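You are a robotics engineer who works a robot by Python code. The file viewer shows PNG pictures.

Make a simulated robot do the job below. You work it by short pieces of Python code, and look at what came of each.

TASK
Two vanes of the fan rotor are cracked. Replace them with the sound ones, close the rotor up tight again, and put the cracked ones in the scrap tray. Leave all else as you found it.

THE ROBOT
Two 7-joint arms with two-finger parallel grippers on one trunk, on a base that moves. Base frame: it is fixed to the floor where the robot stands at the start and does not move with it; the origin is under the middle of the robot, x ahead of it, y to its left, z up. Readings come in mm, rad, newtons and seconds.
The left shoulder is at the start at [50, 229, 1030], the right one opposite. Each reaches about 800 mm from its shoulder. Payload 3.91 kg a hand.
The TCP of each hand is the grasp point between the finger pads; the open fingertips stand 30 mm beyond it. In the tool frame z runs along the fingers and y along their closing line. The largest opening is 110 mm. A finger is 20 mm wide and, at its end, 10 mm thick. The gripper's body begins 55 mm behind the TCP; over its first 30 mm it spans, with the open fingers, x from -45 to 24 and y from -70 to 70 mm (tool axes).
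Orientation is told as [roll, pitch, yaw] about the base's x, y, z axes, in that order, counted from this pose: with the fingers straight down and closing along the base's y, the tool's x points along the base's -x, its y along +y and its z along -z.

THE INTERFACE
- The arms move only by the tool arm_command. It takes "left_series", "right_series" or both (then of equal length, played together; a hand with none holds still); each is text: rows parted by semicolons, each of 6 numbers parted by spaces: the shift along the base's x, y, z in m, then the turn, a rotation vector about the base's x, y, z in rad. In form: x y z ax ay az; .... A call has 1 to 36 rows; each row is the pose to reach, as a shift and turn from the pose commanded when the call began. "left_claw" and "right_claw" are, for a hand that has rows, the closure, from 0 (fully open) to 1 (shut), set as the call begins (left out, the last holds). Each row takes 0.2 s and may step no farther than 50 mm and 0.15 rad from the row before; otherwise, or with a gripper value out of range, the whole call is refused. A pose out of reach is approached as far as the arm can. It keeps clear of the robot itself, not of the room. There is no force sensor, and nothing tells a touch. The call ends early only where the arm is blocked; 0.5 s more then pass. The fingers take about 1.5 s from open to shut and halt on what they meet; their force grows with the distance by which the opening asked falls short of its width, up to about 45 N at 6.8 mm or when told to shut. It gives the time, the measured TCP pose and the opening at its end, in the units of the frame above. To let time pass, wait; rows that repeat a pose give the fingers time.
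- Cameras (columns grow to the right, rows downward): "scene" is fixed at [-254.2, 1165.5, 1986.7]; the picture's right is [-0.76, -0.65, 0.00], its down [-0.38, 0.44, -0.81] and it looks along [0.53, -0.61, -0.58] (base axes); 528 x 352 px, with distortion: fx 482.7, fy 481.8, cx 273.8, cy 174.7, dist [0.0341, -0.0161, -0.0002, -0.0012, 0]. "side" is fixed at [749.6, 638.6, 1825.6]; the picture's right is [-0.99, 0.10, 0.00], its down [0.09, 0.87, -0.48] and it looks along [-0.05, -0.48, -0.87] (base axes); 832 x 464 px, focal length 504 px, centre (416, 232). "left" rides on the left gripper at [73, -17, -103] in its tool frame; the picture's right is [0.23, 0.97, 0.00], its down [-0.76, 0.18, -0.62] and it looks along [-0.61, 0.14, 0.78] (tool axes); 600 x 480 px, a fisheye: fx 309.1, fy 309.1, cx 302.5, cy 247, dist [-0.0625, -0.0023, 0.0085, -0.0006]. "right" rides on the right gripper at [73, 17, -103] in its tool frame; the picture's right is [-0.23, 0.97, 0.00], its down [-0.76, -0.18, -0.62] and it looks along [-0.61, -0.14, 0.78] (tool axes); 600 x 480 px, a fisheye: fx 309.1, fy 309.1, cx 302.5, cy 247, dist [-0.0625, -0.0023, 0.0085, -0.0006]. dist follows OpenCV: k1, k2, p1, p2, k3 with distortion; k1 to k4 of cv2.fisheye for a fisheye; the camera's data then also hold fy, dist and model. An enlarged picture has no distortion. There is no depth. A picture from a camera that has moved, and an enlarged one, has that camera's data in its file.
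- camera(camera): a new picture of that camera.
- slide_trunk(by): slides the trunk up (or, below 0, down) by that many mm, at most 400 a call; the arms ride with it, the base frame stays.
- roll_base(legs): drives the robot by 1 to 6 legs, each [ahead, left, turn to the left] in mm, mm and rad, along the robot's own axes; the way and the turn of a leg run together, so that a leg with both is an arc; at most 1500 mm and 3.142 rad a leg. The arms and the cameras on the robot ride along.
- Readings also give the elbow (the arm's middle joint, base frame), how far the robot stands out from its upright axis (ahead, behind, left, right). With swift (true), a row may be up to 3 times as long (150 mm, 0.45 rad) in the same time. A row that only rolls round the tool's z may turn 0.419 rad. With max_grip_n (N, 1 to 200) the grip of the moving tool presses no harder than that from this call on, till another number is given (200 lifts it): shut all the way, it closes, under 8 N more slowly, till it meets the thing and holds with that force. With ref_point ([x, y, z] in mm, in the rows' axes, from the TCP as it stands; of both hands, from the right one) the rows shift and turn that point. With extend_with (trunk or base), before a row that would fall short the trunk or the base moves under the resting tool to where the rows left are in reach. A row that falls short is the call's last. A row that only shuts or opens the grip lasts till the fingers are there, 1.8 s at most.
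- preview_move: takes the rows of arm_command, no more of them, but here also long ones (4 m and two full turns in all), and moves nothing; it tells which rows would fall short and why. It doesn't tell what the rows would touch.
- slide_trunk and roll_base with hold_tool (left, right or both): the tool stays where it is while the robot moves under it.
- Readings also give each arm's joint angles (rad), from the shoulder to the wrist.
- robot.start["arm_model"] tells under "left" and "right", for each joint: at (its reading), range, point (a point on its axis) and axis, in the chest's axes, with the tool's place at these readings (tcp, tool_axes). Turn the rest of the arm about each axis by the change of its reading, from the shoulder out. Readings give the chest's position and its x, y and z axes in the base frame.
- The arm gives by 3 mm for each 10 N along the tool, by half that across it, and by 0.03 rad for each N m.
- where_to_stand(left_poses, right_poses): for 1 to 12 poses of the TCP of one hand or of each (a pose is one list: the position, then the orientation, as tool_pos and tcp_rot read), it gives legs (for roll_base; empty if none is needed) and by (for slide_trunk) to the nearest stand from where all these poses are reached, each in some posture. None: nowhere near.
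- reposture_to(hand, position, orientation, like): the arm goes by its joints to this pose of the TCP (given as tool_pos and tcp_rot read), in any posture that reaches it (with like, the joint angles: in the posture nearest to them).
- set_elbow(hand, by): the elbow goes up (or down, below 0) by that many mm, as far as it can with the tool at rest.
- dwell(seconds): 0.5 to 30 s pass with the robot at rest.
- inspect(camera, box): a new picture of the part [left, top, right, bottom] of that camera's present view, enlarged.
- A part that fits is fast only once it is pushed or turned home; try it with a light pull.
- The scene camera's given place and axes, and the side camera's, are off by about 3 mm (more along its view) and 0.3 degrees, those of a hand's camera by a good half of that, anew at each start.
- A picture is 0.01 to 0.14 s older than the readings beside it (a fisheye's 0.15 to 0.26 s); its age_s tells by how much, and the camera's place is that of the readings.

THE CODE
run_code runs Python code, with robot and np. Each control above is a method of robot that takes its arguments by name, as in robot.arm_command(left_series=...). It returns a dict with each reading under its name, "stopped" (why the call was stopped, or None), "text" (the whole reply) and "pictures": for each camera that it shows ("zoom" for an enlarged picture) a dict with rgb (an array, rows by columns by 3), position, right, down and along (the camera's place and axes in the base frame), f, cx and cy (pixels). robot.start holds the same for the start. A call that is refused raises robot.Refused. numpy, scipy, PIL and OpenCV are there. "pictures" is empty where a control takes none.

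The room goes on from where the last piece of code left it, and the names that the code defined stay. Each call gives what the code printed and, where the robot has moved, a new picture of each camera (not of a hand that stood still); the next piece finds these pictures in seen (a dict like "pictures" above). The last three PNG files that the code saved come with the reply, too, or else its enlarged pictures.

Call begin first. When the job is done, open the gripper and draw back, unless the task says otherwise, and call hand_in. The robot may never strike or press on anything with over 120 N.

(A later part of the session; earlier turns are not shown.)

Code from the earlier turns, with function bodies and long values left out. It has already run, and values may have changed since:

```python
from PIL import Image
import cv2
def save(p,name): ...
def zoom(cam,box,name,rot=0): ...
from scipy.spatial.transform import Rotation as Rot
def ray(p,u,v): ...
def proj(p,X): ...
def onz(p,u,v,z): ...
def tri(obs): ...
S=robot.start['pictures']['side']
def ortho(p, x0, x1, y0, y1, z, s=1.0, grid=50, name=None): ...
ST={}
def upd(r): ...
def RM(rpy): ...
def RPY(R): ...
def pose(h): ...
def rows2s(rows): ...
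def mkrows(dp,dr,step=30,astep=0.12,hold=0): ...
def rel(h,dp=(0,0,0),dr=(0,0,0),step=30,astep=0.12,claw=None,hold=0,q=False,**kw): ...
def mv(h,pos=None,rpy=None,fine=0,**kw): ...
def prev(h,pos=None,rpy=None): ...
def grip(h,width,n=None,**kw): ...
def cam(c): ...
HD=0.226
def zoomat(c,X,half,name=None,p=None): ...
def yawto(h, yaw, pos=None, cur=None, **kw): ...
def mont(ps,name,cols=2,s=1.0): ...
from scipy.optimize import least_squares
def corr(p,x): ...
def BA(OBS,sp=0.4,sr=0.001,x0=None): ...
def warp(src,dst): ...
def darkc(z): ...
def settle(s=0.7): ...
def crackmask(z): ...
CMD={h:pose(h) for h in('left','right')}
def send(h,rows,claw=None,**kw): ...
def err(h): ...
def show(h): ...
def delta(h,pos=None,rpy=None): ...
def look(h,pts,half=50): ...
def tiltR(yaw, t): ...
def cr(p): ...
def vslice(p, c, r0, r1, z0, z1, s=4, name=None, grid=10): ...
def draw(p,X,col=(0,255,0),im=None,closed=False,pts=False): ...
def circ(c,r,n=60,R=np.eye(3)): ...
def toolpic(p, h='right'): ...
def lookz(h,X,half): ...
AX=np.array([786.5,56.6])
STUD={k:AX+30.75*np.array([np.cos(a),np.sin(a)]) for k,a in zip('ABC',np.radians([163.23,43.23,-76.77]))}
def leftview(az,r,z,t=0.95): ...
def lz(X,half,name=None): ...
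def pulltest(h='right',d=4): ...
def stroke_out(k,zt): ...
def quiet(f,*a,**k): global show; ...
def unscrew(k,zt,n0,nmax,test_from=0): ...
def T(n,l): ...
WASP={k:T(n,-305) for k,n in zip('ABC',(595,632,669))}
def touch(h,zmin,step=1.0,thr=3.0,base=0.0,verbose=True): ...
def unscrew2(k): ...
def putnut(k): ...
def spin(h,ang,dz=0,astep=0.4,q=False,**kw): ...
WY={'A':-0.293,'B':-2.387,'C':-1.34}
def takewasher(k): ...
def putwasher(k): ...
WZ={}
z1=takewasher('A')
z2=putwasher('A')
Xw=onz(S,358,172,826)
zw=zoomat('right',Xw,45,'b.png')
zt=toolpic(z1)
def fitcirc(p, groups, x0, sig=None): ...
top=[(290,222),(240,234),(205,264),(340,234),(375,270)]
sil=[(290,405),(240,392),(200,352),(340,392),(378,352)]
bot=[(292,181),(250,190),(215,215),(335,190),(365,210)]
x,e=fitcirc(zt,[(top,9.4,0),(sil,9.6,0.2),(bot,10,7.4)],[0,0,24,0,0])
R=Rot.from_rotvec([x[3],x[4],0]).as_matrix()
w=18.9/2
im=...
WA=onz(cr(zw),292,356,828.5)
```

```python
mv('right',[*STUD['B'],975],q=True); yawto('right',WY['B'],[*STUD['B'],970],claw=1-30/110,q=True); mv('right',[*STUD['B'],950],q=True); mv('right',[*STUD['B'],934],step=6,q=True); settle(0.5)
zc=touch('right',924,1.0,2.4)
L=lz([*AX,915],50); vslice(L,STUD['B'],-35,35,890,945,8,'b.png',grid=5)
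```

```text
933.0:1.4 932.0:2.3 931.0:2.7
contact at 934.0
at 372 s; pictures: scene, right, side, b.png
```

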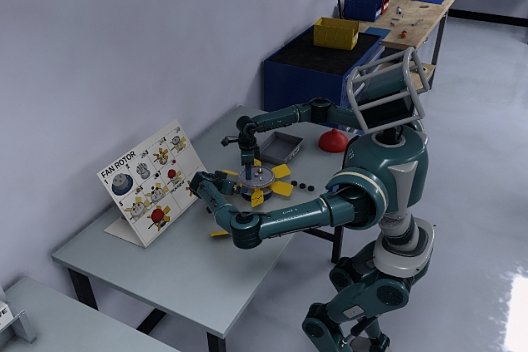

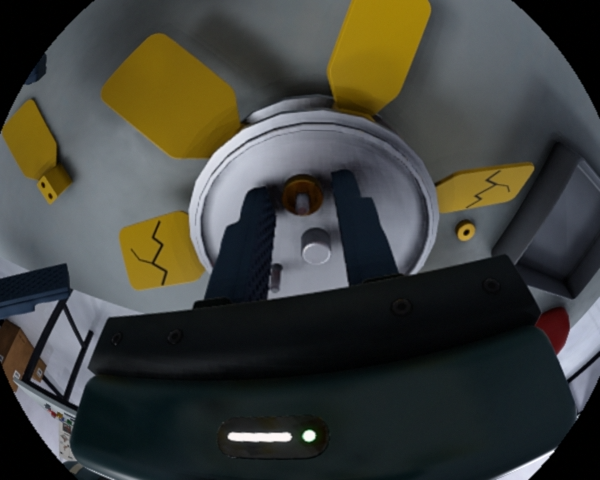

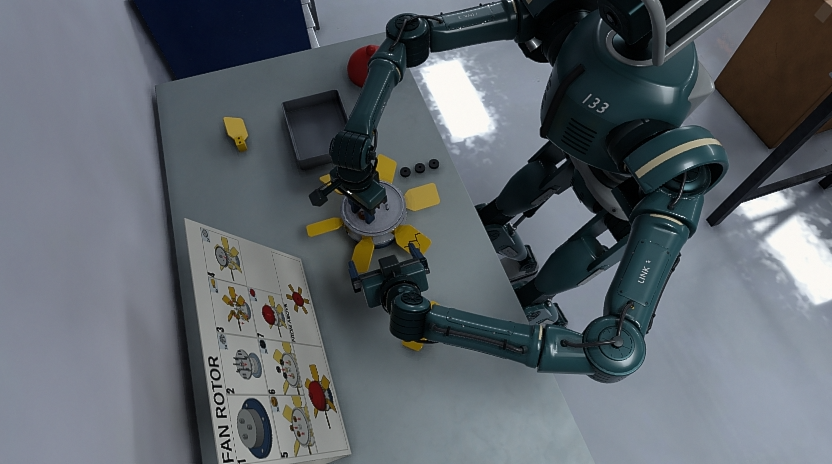

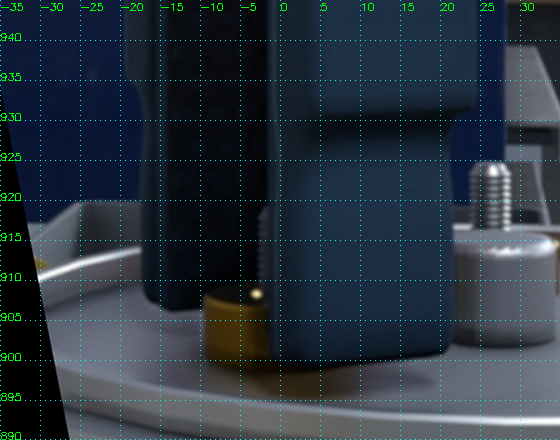

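```python
def gray(p): return cv2.cvtColor(np.asarray(p['rgb'] if isinstance(p,dict) else p).astype(np.uint8),cv2.COLOR_RGB2GRAY).astype(np.float32)
def tmatch(a,b,box,rng=40):
    x0,y0,x1,y1=box; t=a[y0:y1,x0:x1]; X0=max(0,x0-rng); Y0=max(0,y0-rng); s=b[Y0:y1+rng,X0:x1+rng]
    m=cv2.matchTemplate(s,t,cv2.TM_CCOEFF_NORMED); _,mx,_,(u,v)=cv2.minMaxLoc(m)
    du=dv=0
    if 0<u<m.shape[1]-1: du=(m[v,u-1]-m[v,u+1])/(2*(m[v,u-1]-2*m[v,u]+m[v,u+1]))
    if 0<v<m.shape[0]-1: dv=(m[v-1,u]-m[v+1,u])/(2*(m[v-1,u]-2*m[v,u]+m[v+1,u]))
    return np.array([u+du+X0-x0,v+dv+Y0-y0]),mx
def sl(k,grid=1000): return vslice(lz([*AX,915],50),STUD[k],-35,35,890,945,8,grid=grid)
a0=sl('B'); ims=[a0]
for i in range(5):
    rel('right',[0,0,-1],q=True); settle(0.5); a=sl('B'); ims.append(a)
    df,m1=tmatch(gray(a0),gray(a),(280,70,480,170)); dr,m2=tmatch(gray(a0),gray(a),(465,150,555,350))
    print('%.1f'%CMD['right'][0][2],err('right')[:3],'finger',((df-dr)/8).round(2).tolist(),round(m1,2),round(m2,2))
vslice(lz([*AX,915],50),STUD['B'],-35,35,890,945,8,'b.png',grid=5)
```

```text
930.0 [-0.4  0.   1.9] finger [0.009999999776482582, 1.9600000381469727] 0.9 1.0
929.0 [-0.7 -0.9  0.9] finger [0.0, 3.2300000190734863] 0.88 1.0
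928.0 [-0.5 -0.6  1. ] finger [-0.10000000149011612, 3.7200000286102295] 0.88 0.99
927.0 [-0.4 -0.5  2. ] finger [-0.03999999910593033, 3.7899999618530273] 0.86 0.98
926.0 [-0.4 -0.5  3. ] finger [-0.05000000074505806, 3.880000114440918] 0.86 0.97
at 377 s; pictures: scene, side, b.png
```

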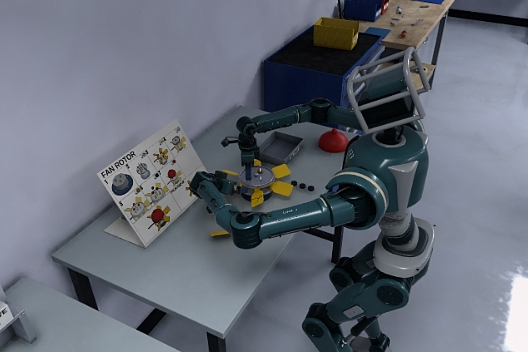

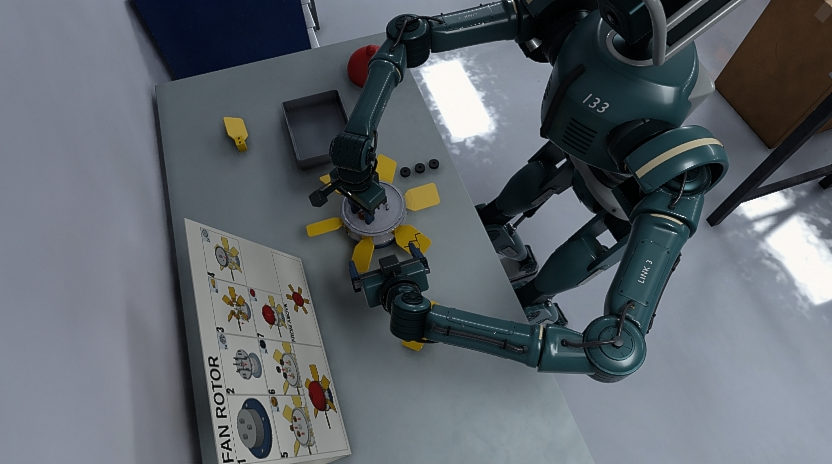

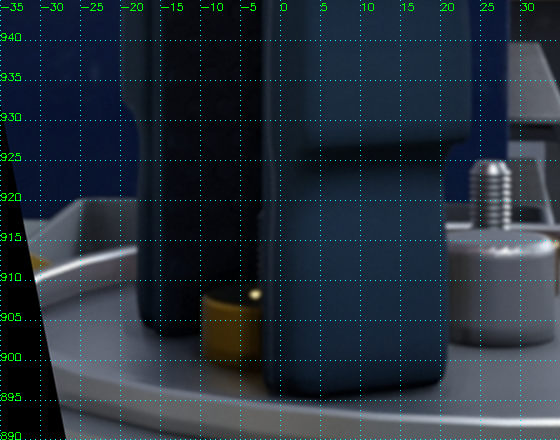

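```python
mv('right',[*STUD['B'],929],q=True); grip('right',0,n=20); rel('right',[0,0,7],step=2); settle()
BOX=[258,150,348,240]
def hz(box=None):
    z=robot.inspect(camera='right',box=box or BOX); upd(z); return z['pictures']['zoom']
h0=hz(); settle(5); h1=hz(); show('right')
print(tmatch(gray(h0),gray(h1),(230,230,370,380)))
mont([h0,h1],'a.png')
```

```text
right [808.1  77.2 929.3] -0.001 -0.001 -2.385 w 17.9 err [-0.8 -0.5  0.3  0.   1.4  2. ] j 1.54 0.15 -1.54 1.13 -1.61 1.58 0.45 t 378.6 
right [808.6  78.3 937.7] -0.001 -0.001 -2.385 w 18.0 err [-0.3  0.6  1.7  0.   1.4  2. ] j 1.55 0.15 -1.54 1.13 -1.60 1.59 0.45 t 379.7 
right [808.6  78.4 937.7] -0.001 -0.001 -2.385 w 18.0 err [-0.3  0.7  1.7  0.   1.4  2. ] j 1.55 0.15 -1.54 1.13 -1.60 1.59 0.45 t 385.4 
(array([0. , 0.1], dtype=float32), 0.9954596161842346)
at 385 s; pictures: scene, right, side, a.png
```

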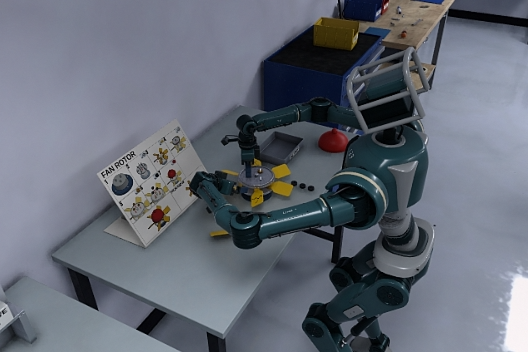

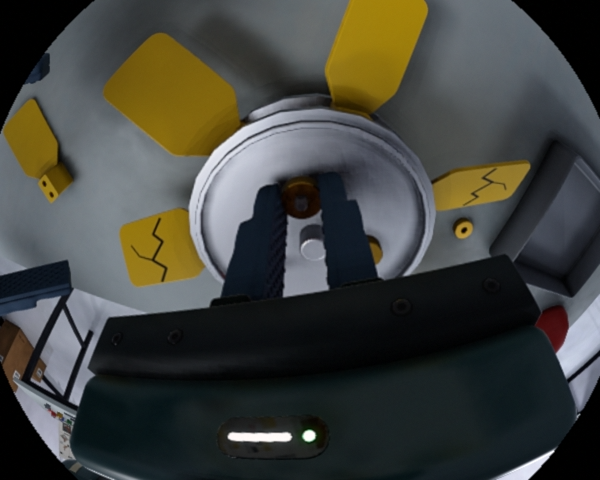

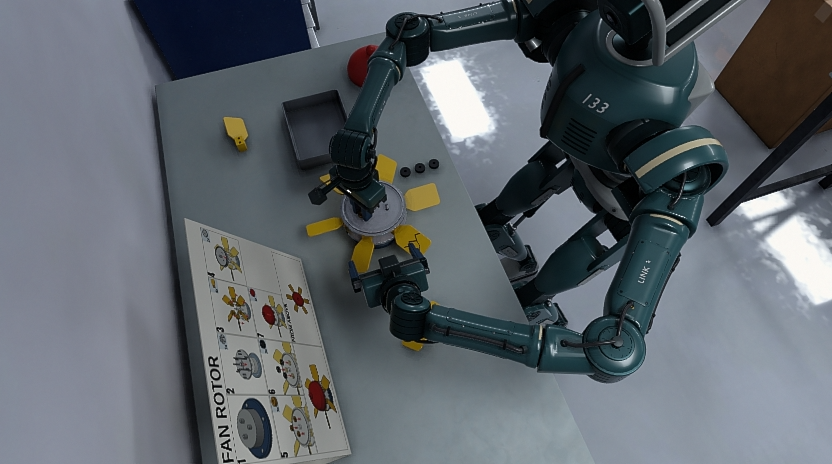

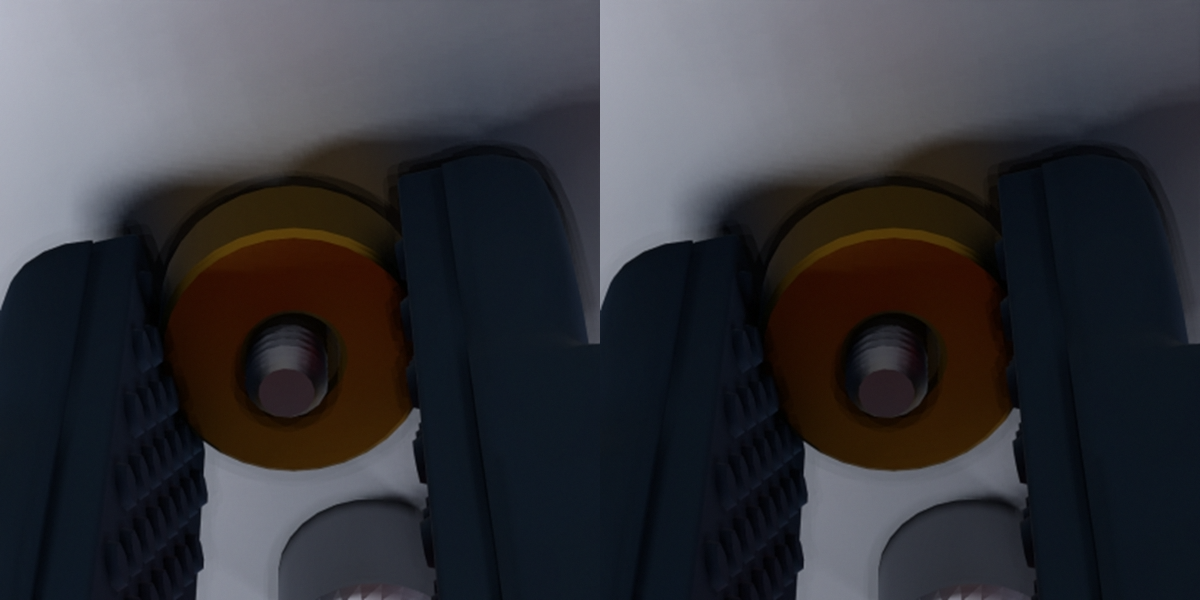

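```python
grip('right',0,n=8); settle(1); show('right'); h2=hz()
rel('right',[0,0,17],step=3); settle(1); h3=hz()
spin('right',0.5,astep=0.1); settle(2); show('right'); h4=hz()
for h in(h2,h3,h4): print(tmatch(gray(h2),gray(h),(200,200,380,300)))
mont([h2,h3,h4],'a.png',3,0.66)
```

```text
right [808.6  78.4 937.7] -0.001 -0.001 -2.385 w 18.2 err [-0.3  0.7  1.7  0.   1.4  2. ] j 1.55 0.15 -1.54 1.13 -1.60 1.59 0.45 t 385.9 
right [808.6  78.4 937.6] -0.001 -0.001 -2.385 w 18.2 err [-0.3  0.7  1.6  0.   1.4  2. ] j 1.55 0.15 -1.54 1.13 -1.60 1.59 0.45 t 386.9 
right [807.6  78.  954.1] -0.001 -0.001 -2.385 w 18.2 err [-1.3  0.3  1.1  0.   1.4  2. ] j 1.58 0.14 -1.52 1.13 -1.58 1.62 0.45 t 388.4 
right [809.5  77.1 954.2] -0.003 -0.003 -1.885 w 18.2 err [ 0.6 -0.6  1.2 -1.9  3.8  2. ] j 1.58 0.14 -1.53 1.13 -1.58 1.62 -0.05 t 390.8 
right [809.3  77.3 954.3] -0.002 -0.003 -1.886 w 18.2 err [ 0.4 -0.4  1.3 -2.2  2.8  1. ] j 1.58 0.14 -1.53 1.13 -1.58 1.62 -0.04 t 392.8 
(array([0., 0.], dtype=float32), 1.0)
(array([13.1,  1.8], dtype=float32), 0.5672811269760132)
(array([13.3,  4.3], dtype=float32), 0.3635273277759552)
at 393 s; pictures: scene, right, side, a.png
```

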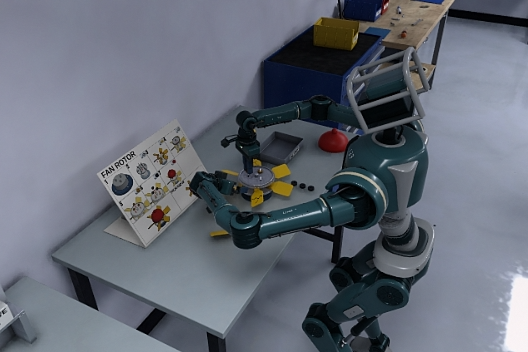

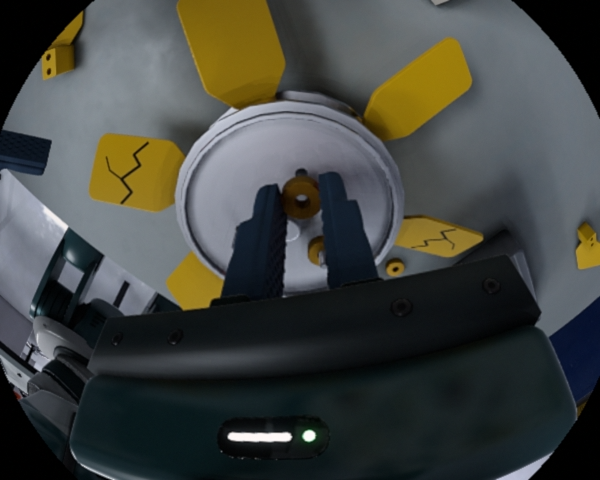

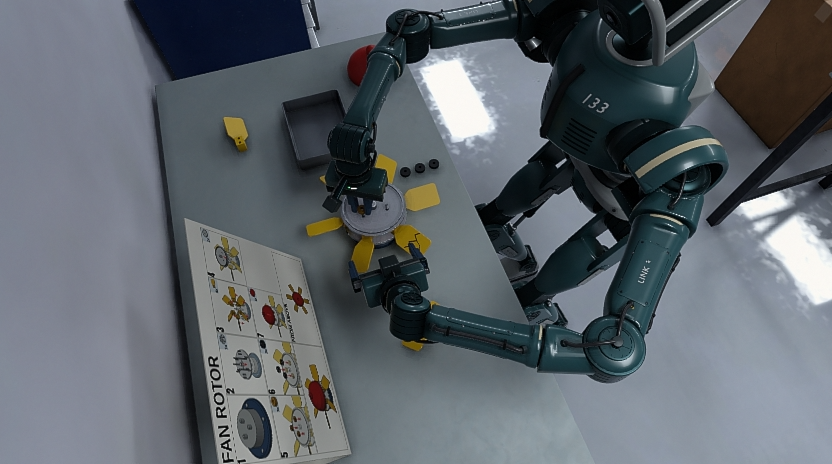

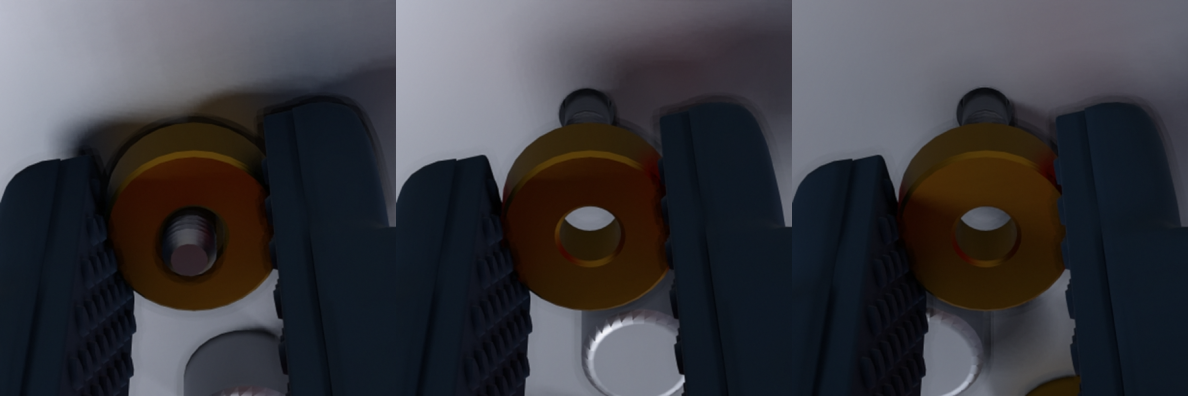

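```python
def held(lo=15): 
    w=ST['right_grip_width']
    if w<lo: raise Exception('lost the part, width %.1f'%w)
def putwasher(k):
    rel('right',[0,0,962-CMD['right'][0][2]],step=5,q=True); held()
    yawto('right',HD,[*WASP[k],962],step=10,astep=0.08,q=True); held()
    mv('right',[*WASP[k],856],step=10,q=True); held(); settle(0.5); a=hz()
    zc=touch('right',845,1.0,2.8)
    mv('right',[*WASP[k],848.6],q=True); grip('right',30); rel('right',[0,0,30],step=10,q=True); settle()
    z=zoomat('right',[*WASP[k],829],60); mv('right',[*WASP[k],965],q=True); return a,z
mont(putwasher('B'),'a.png')
```

```text
855.0:-0.1 854.0:-0.5 853.0:0.5 852.0:1.2 851.0:-0.2 850.0:0.8 849.0:1.9 848.0:0.5 847.0:1.5 846.0:2.5 845.0:3.5
contact at 848.5
right [ 683.6 -156.6  850.3] -0.003 0.000 0.224 w 30.1 err [-0.7 -1.   1.7 -2.9 -0.7 -2. ] j 1.30 0.99 -1.59 2.12 -1.83 1.44 -2.00 t 408.3
at 411 s; pictures: scene, right, side, a.png
```

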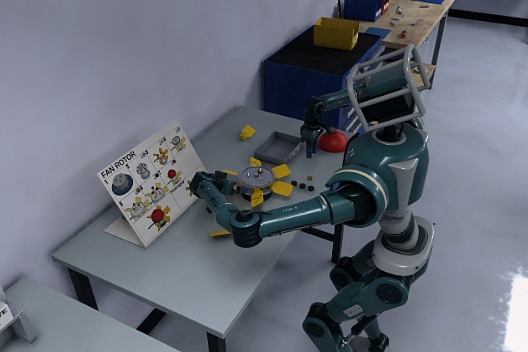

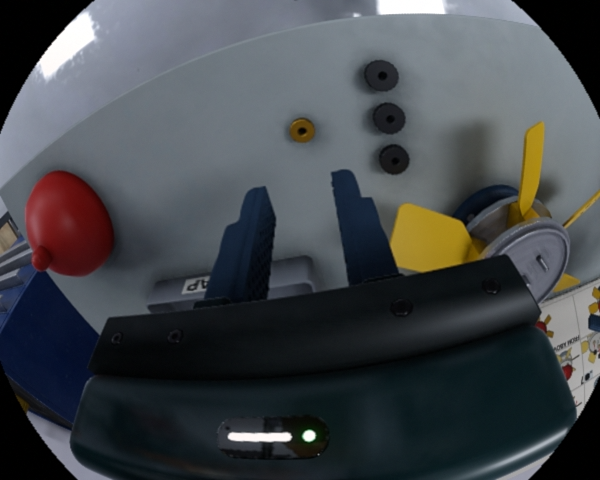

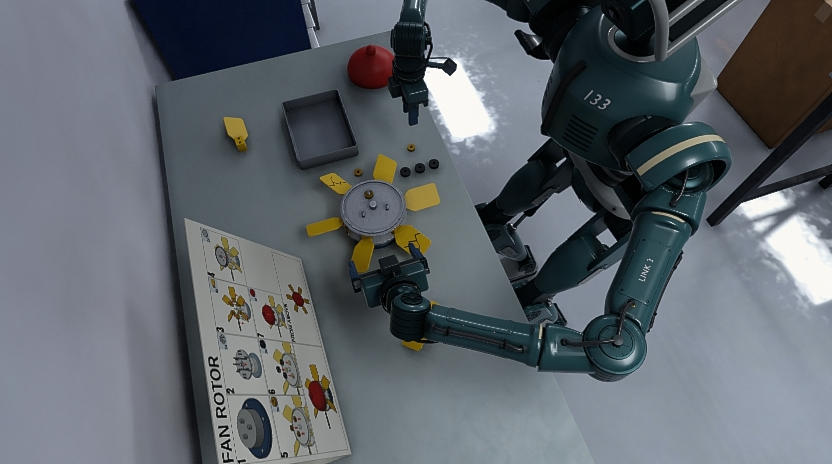

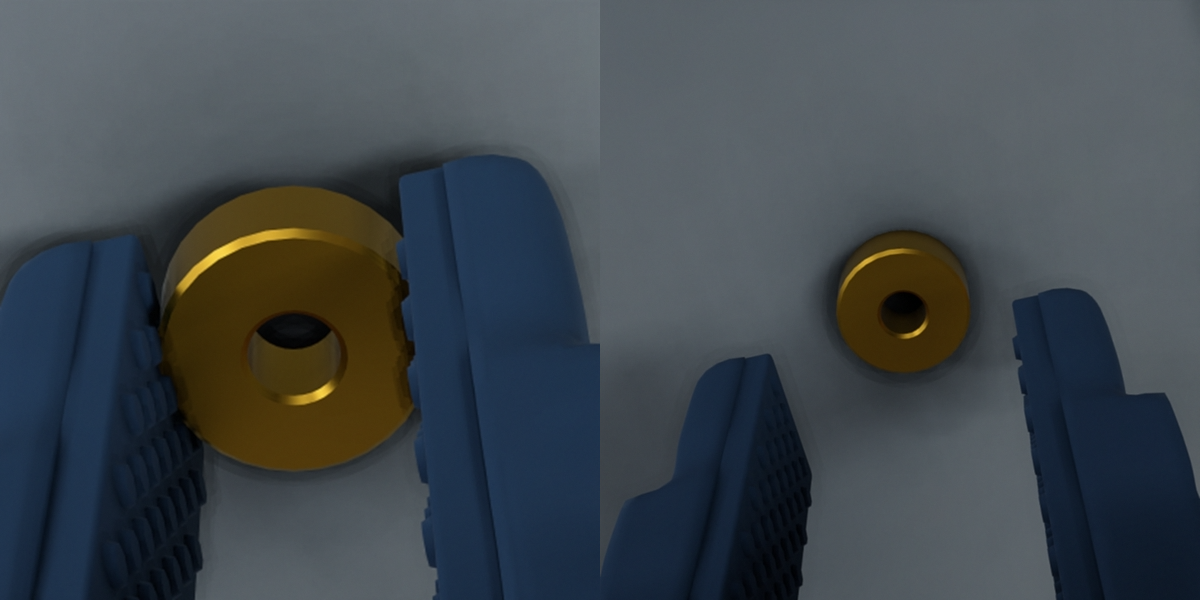

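```python
yawto('right',WY['C'],[*STUD['C'],965],claw=1-30/110,q=True); mv('right',[*STUD['C'],950],q=True); mv('right',[*STUD['C'],934],step=6,q=True); settle(0.5)
zc=touch('right',927,1.0,5); mv('right',[*STUD['C'],928.6],q=True); settle(0.5); a=hz()
grip('right',0,n=8); settle(0.5); show('right'); rel('right',[0,0,7],step=2); settle(); b=hz()
mont([a,b],'a.png')
```

```text
933.0:-0.2 932.0:0.7 931.0:0.7 930.0:1.4 929.0:2.4 928.0:2.1 927.0:3.0
contact at None
right [792.   26.9 930. ] 0.000 -0.001 -1.338 w 19.6 err [-1.5  0.2  1.4 -1.  -0.2  2. ] j 1.51 0.33 -1.51 1.38 -1.64 1.60 -0.53 t 421.4 
right [792.   26.9 930. ] 0.000 -0.001 -1.338 w 19.6 err [-1.5  0.2  1.4 -1.  -0.2  2. ] j 1.51 0.33 -1.51 1.38 -1.64 1.60 -0.53 t 421.9 
right [792.   26.3 936. ] 0.002 -0.001 -1.338 w 19.4 err [-1.5 -0.4  0.4 -0.5 -2.2  2. ] j 1.52 0.34 -1.51 1.39 -1.63 1.61 -0.53 t 423.0
at 424 s; pictures: scene, right, side, a.png
```

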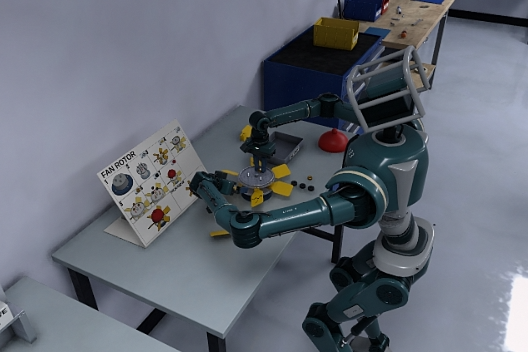

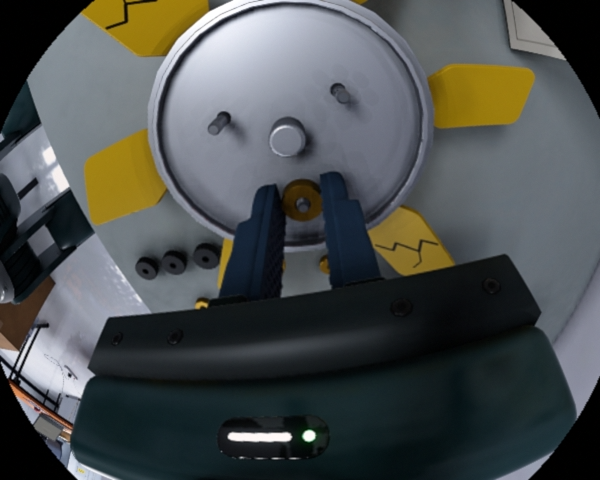

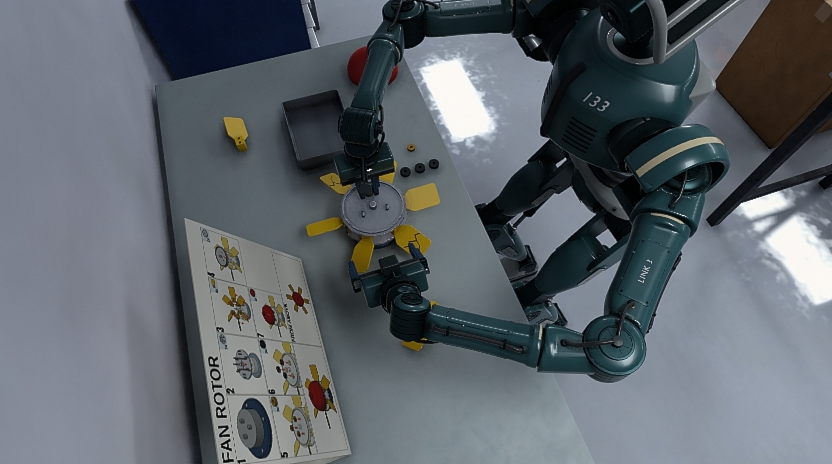

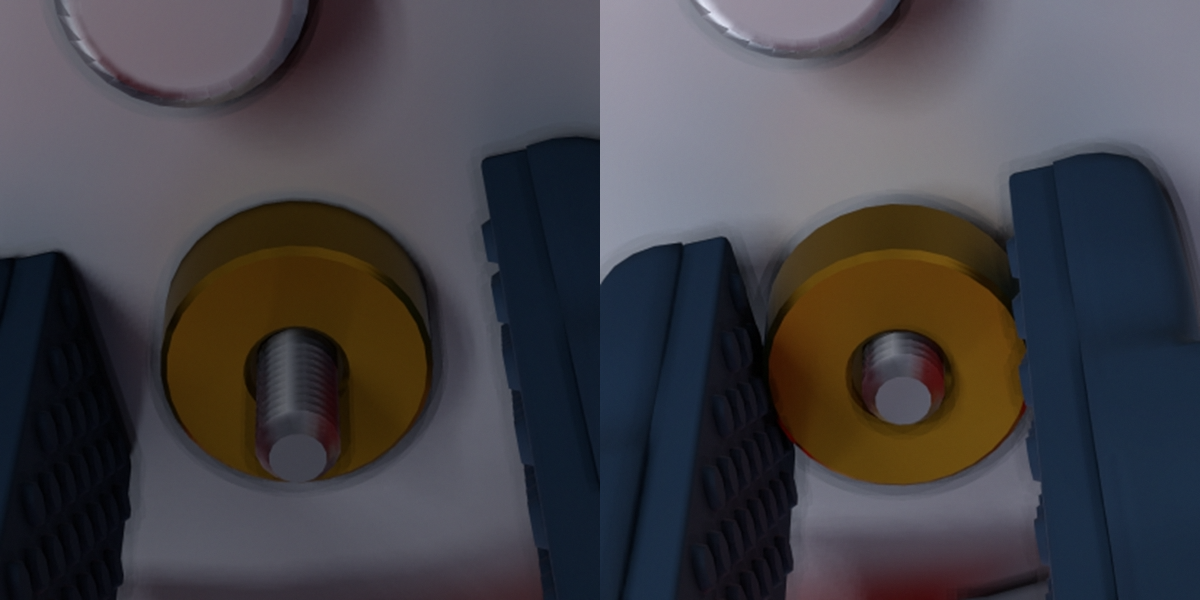

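```python
rel('right',[0,0,17],step=3,q=True); held()
mont(putwasher('C'),'a.png')
# cover: close along the line through stud A
CY=np.radians(163.23-90-180)  # heading such that the closing line points at stud A
print(CY)
yawto('right',HD,[*AX,965],q=True,claw=1-26/110); settle()
z=zoomat('right',[*AX,905],100,'b.png')
```

```text
855.0:-0.4 854.0:0.6 853.0:0.4 852.0:0.4 851.0:1.1 850.0:1.2 849.0:1.7 848.0:2.7 847.0:3.7
contact at 850.7
right [ 718.4 -147.6  850.2] -0.001 0.000 0.225 w 29.5 err [-1.9 -0.3  1.6 -1.  -0.2 -1. ] j 1.33 0.93 -1.58 1.99 -1.78 1.45 -2.07 t 438.4 
-1.8634880423543458
at 444 s; pictures: scene, right, side, a.png, b.png
```

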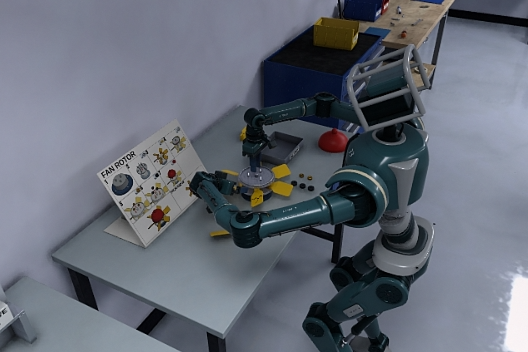

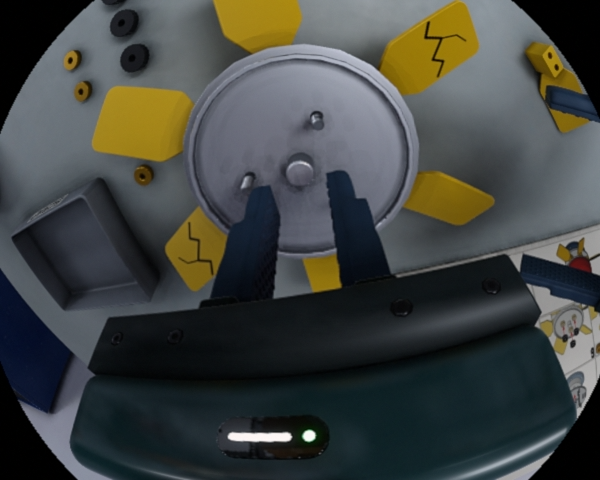

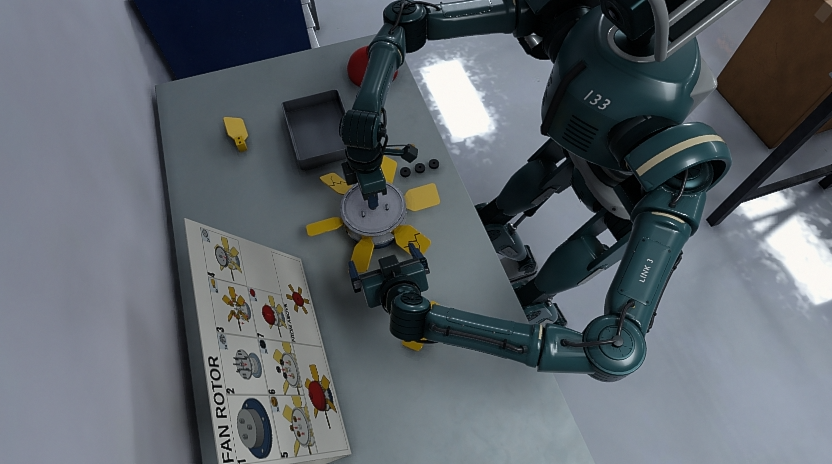

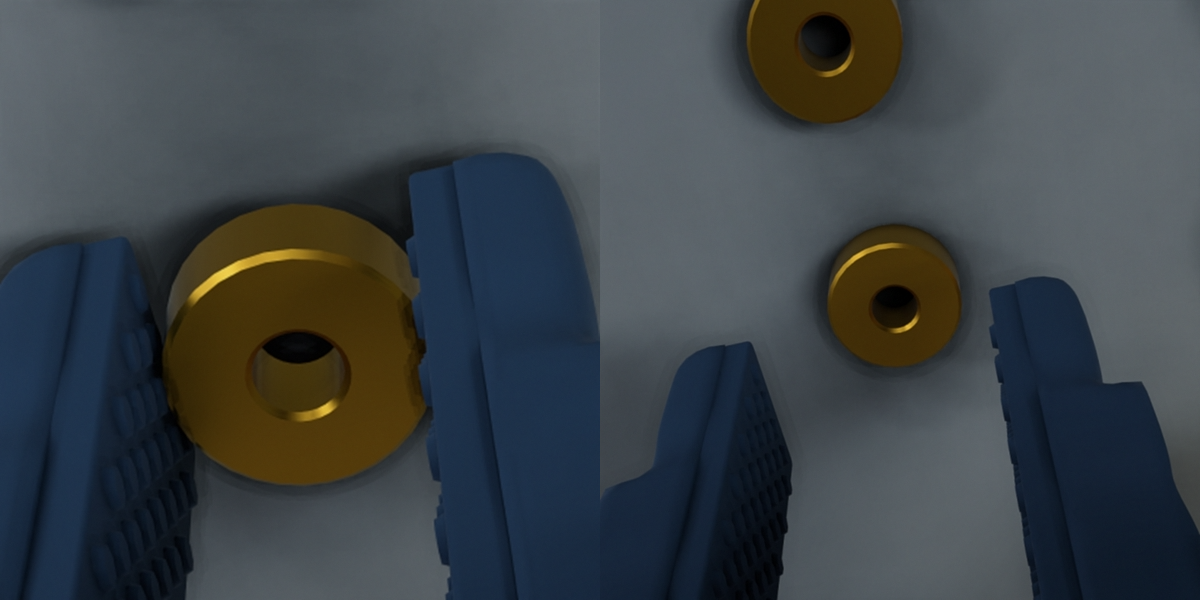

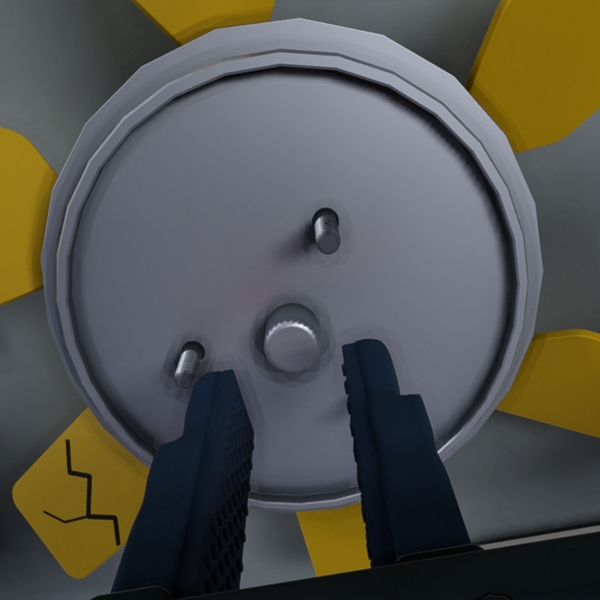

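```python
CY=-1.34
yawto('right',CY,[*AX,960],q=True,claw=1-22/110); settle(); show('right')
z=zoomat('right',[*AX,912],60); zt=toolpic(z); dz=ST['right_tool_pos'][2]-912
Image.fromarray(draw(zt,circ([0,0,dz],7.5))).save('a.png')
mv('right',[*AX,946],step=7,q=True); settle(); show('right')
z=zoomat('right',[*AX,912],60); zt=toolpic(z); dz=ST['right_tool_pos'][2]-912
Image.fromarray(draw(zt,circ([0,0,dz],7.5))).save('b.png')
lz([*AX,915],50,'c.png')
```

```text
right [785.6  58.  960.5] -0.001 -0.002 -1.337 w 21.6 err [-0.9  1.4  0.5 -2.2  0.5  3. ] j 1.53 0.24 -1.46 1.32 -1.63 1.66 -0.50 t 447.8 
right [786.1  56.4 946.5] -0.001 -0.002 -1.337 w 21.6 err [-0.4 -0.2  0.5 -2.2  0.5  3. ] j 1.51 0.24 -1.48 1.32 -1.65 1.64 -0.51 t 449.4
at 449 s; pictures: scene, right, side, a.png, b.png, c.png
```

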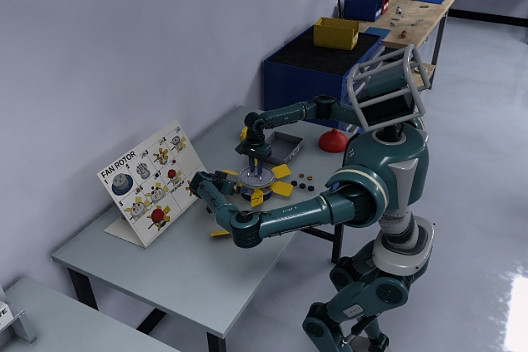

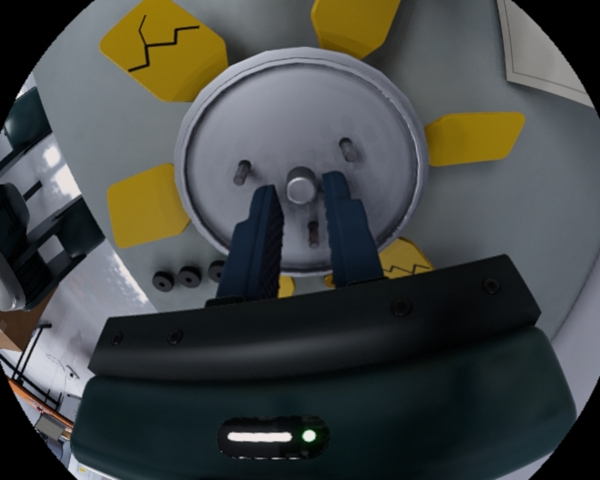

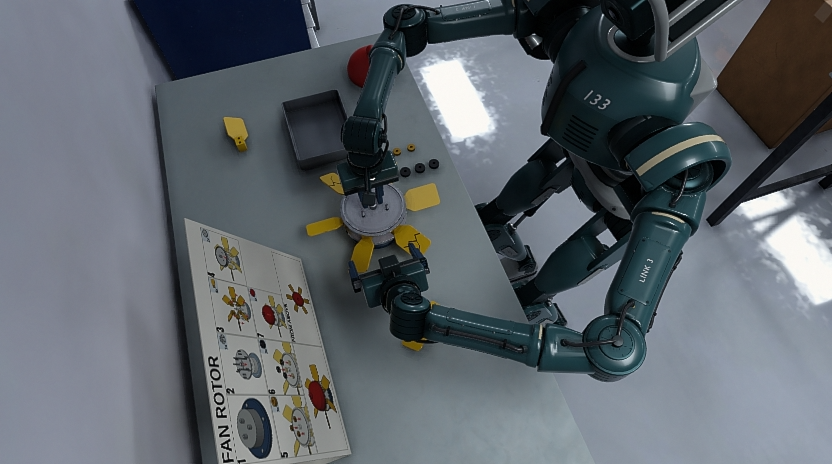

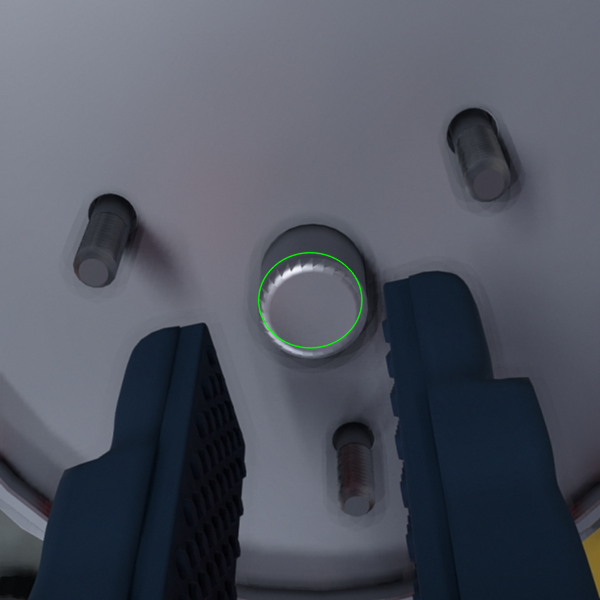

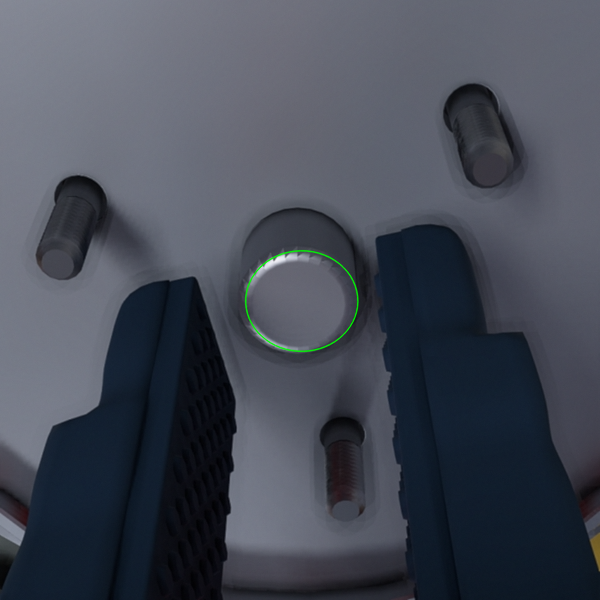

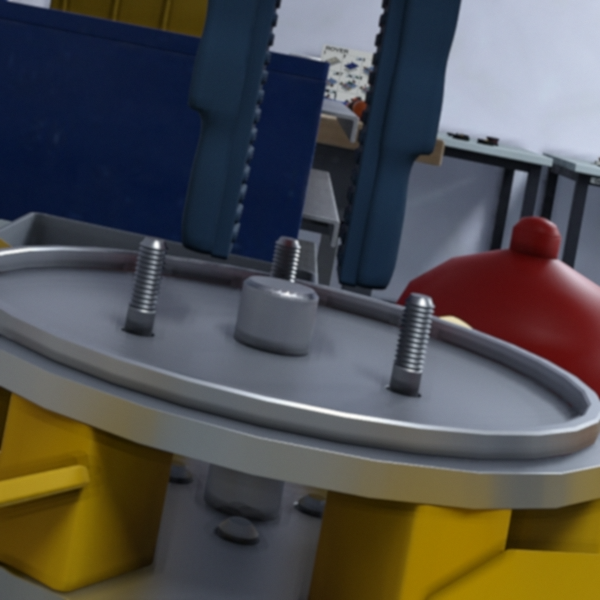

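```python
mv('right',[*AX,929.2],step=5); grip('right',0,n=30); settle(); show('right')
CBOX=[222,125,382,285]
COV=dict(cmd=CMD['right'],pose=pose('right'),z0=hz(CBOX))
rel('right',[0,0,8],step=2); settle(); a=lz([*AX,905],65)
rel('right',[0,0,8],step=2); rel('right',[0,0,5],step=2); settle(); b=hz(CBOX); COV['z21']=b
mont([COV['z0'],b],'a.png'); mont([a,lz([*AX,905],65)],'b.png')
```

```text
right [784.   54.8 930.3] -0.001 -0.002 -1.337 w 21.6 err [-2.5 -1.8  1.1 -2.2  0.5  3. ] j 1.49 0.25 -1.49 1.33 -1.67 1.61 -0.50 t 450.4 
right [784.3  54.9 930.4] -0.001 -0.002 -1.337 w 15.5 err [-2.2 -1.7  1.2 -2.2  0.5  3. ] j 1.49 0.25 -1.49 1.32 -1.67 1.61 -0.51 t 451.2 
right [784.3  54.9 930.4] -0.001 -0.002 -1.337 w 15.4 err [-2.2 -1.7  1.2 -2.2  0.5  3. ] j 1.49 0.25 -1.49 1.32 -1.67 1.61 -0.51 t 451.9 
right [785.8  54.5 936.6] -0.001 -0.002 -1.337 w 15.4 err [-0.7 -2.1 -0.6 -2.2  0.5  3. ] j 1.50 0.25 -1.49 1.32 -1.66 1.62 -0.51 t 453.2 
right [785.4  56.1 943.9] -0.003 -0.005 -1.339 w 15.4 err [-1.1 -0.5 -1.3 -5.6  1.8  1. ] j 1.51 0.24 -1.48 1.32 -1.65 1.64 -0.50 t 454.9 
right [787.3  56.6 949.5] -0.003 -0.003 -1.339 w 15.4 err [ 0.8  0.  -0.7 -3.6  2.2  1. ] j 1.52 0.24 -1.47 1.32 -1.64 1.64 -0.51 t 455.7
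at 456 s; pictures: scene, right, side, a.png, b.png
```

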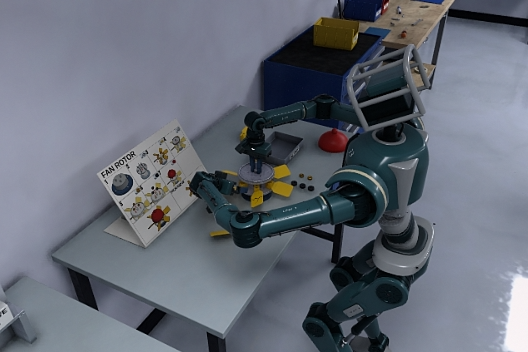

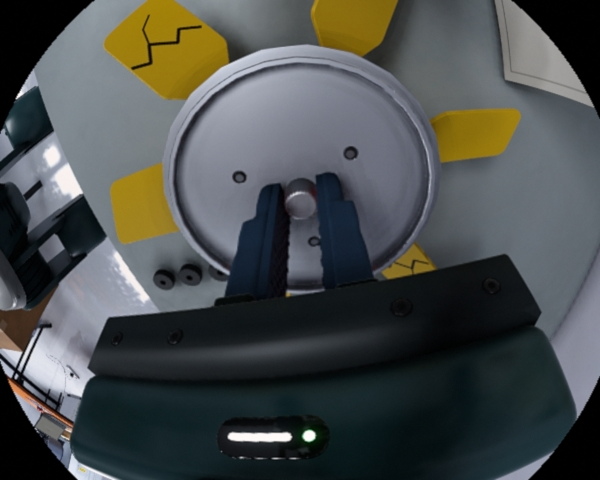

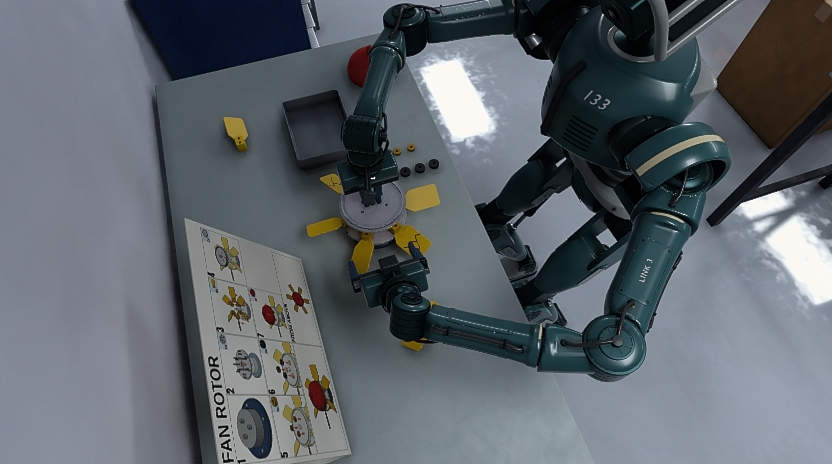

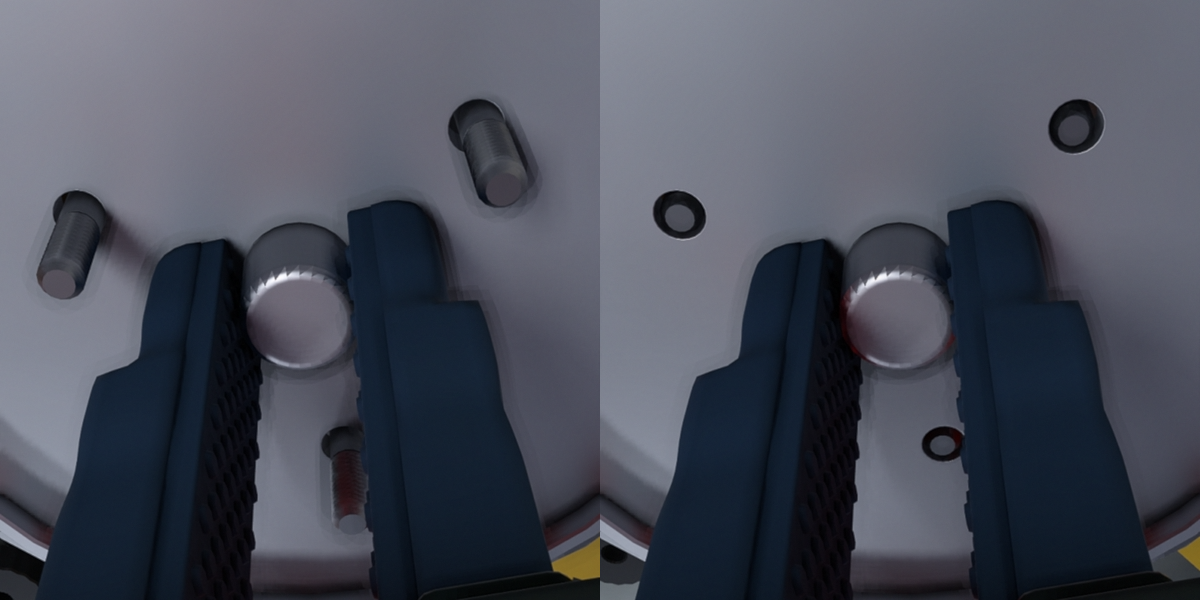

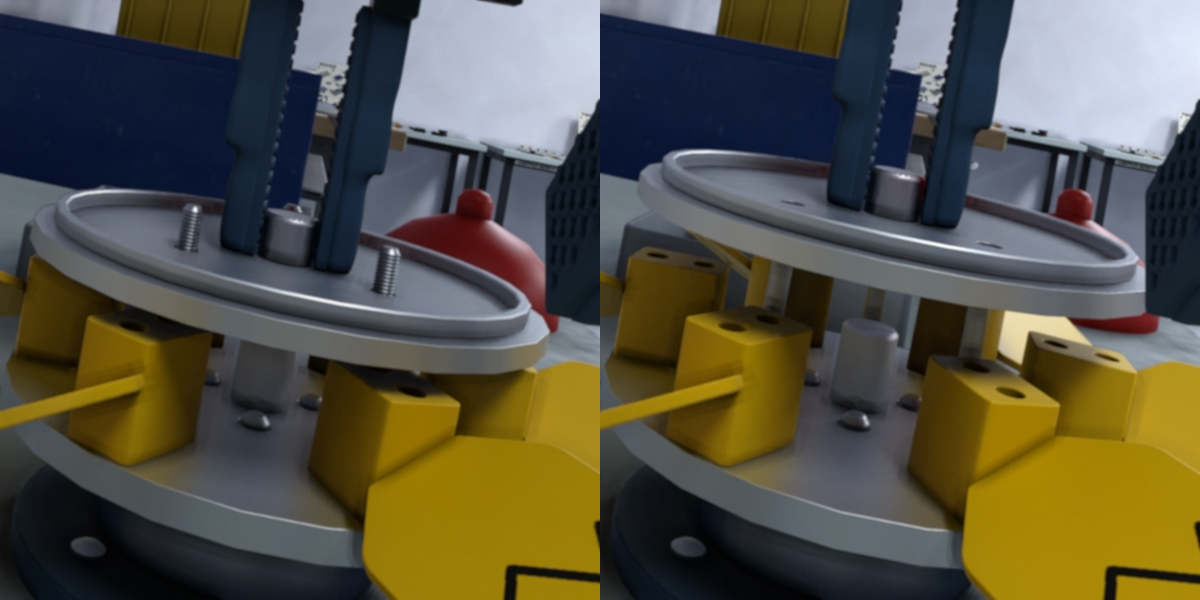

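```python
rel('right',[0,0,10],step=2,q=True); rel('right',[0,0,15],step=5,q=True); held(12)
COVP=T(652,-437)
mv('right',[*COVP,975],step=14); held(12)
mv('right',[*COVP,890],step=12); settle(); a=hz(CBOX)
print(tmatch(gray(COV['z21']),gray(a),(440,90,520,165)),tmatch(gray(COV['z21']),gray(a),(45,180,115,250)))
```

```text
right [ 734.  -279.7  975.6] -0.002 -0.002 -1.338 w 15.4 err [ 0.7  0.1  0.6 -2.4  1.5  2. ] j 1.46 1.31 -1.34 2.01 -1.55 1.69 -0.88 t 464.1 
right [ 733.3 -280.   889.1] -0.002 -0.004 -1.338 w 15.4 err [-0.  -0.2 -0.9 -4.4  1.   2. ] j 1.28 1.30 -1.43 2.00 -1.70 1.48 -0.88 t 466.2 
(array([-0.2, -0.1], dtype=float32), 0.740099310874939) (array([-0.2,  0.1], dtype=float32), 0.8839998245239258)
at 467 s; pictures: scene, right, side, 688_zoom.png
```

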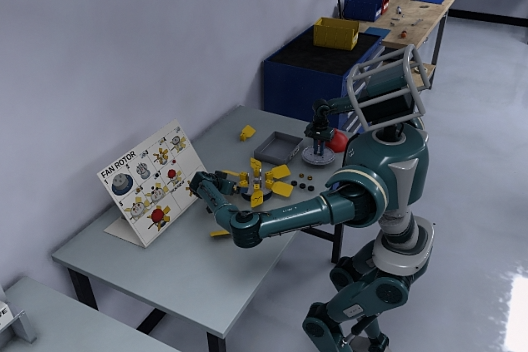

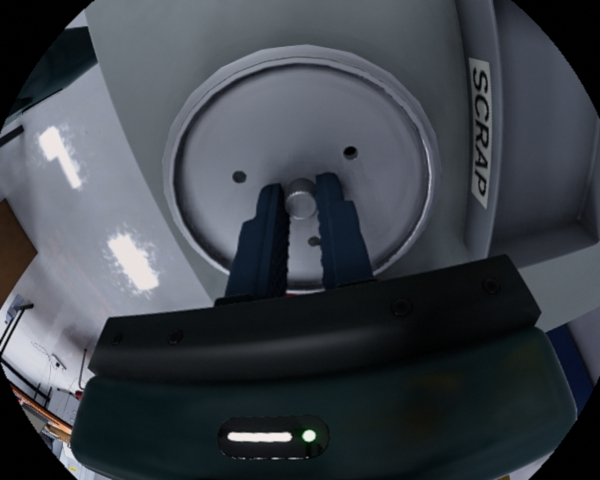

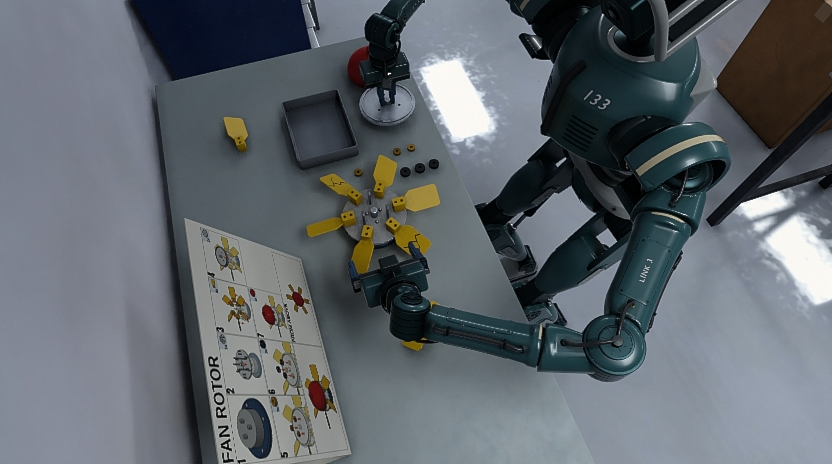

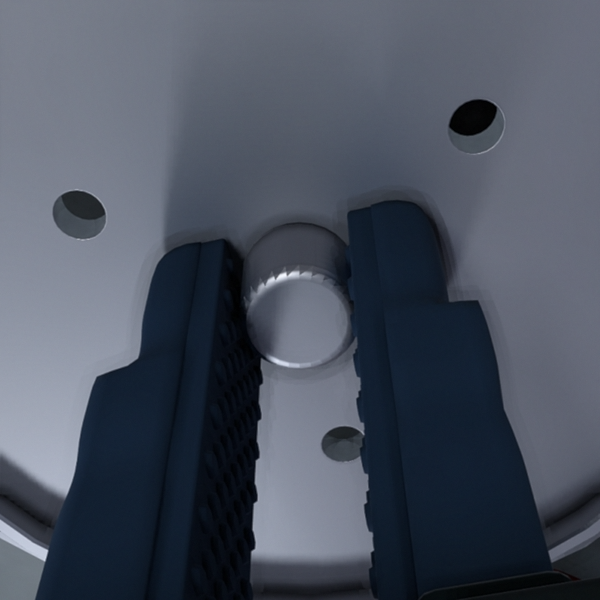

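```python
mv('right',[*COVP,862],step=8,q=True); settle(0.5)
zc=touch('right',849)
if zc is not None:
    mv('right',[*COVP,zc-1],q=True); COV['put']=CMD['right']; COV['zput']=zc; grip('right',24); rel('right',[0,0,25],step=8,q=True); mv('right',[*COVP,975],q=True)
    H=[]
    for pos,yaw in [([786,66,975],-1.34),([770,60,975],-0.3),([776,45,975],0.8)]:
        yawto('right',yaw,pos,claw=1-80/110); H.append(lookz('right',[*AX,890],115))
    mont([h['z'] for h in H],'a.png')
```

```text
861.0:0.6 860.0:0.2 859.0:1.2 858.0:1.4 857.0:1.0 856.0:1.6 855.0:0.6 854.0:1.6 853.0:2.6 852.0:3.6
contact at 855.6
right [ 732.7 -282.3  855.9] 0.000 -0.002 -1.338 w 24.1 err [-0.6 -2.5  1.3 -1.9 -0.5  2. ] j 1.21 1.28 -1.47 1.97 -1.76 1.39 -0.88 t 473.8 
right [787.   67.6 976.8] 0.000 0.000 -1.337 w 80.4 err [1.  1.6 1.8 0.  0.  3. ] j 1.53 0.20 -1.42 1.28 -1.65 1.70 -0.51 t 479.0 
right [769.9  58.9 976.1] 0.000 -0.002 -0.300 w 80.4 err [-0.1 -1.1  1.1 -0.6 -1.9 -0. ] j 1.54 0.25 -1.44 1.38 -1.63 1.69 -1.49 t 481.8 
right [774.2  43.9 976.1] 0.002 -0.004 0.802 w 80.4 err [-1.8 -1.1  1.1  4.3 -1.3  2. ] j 1.55 0.29 -1.45 1.41 -1.61 1.68 -2.60 t 484.9
at 486 s; pictures: scene, right, side, a.png
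```

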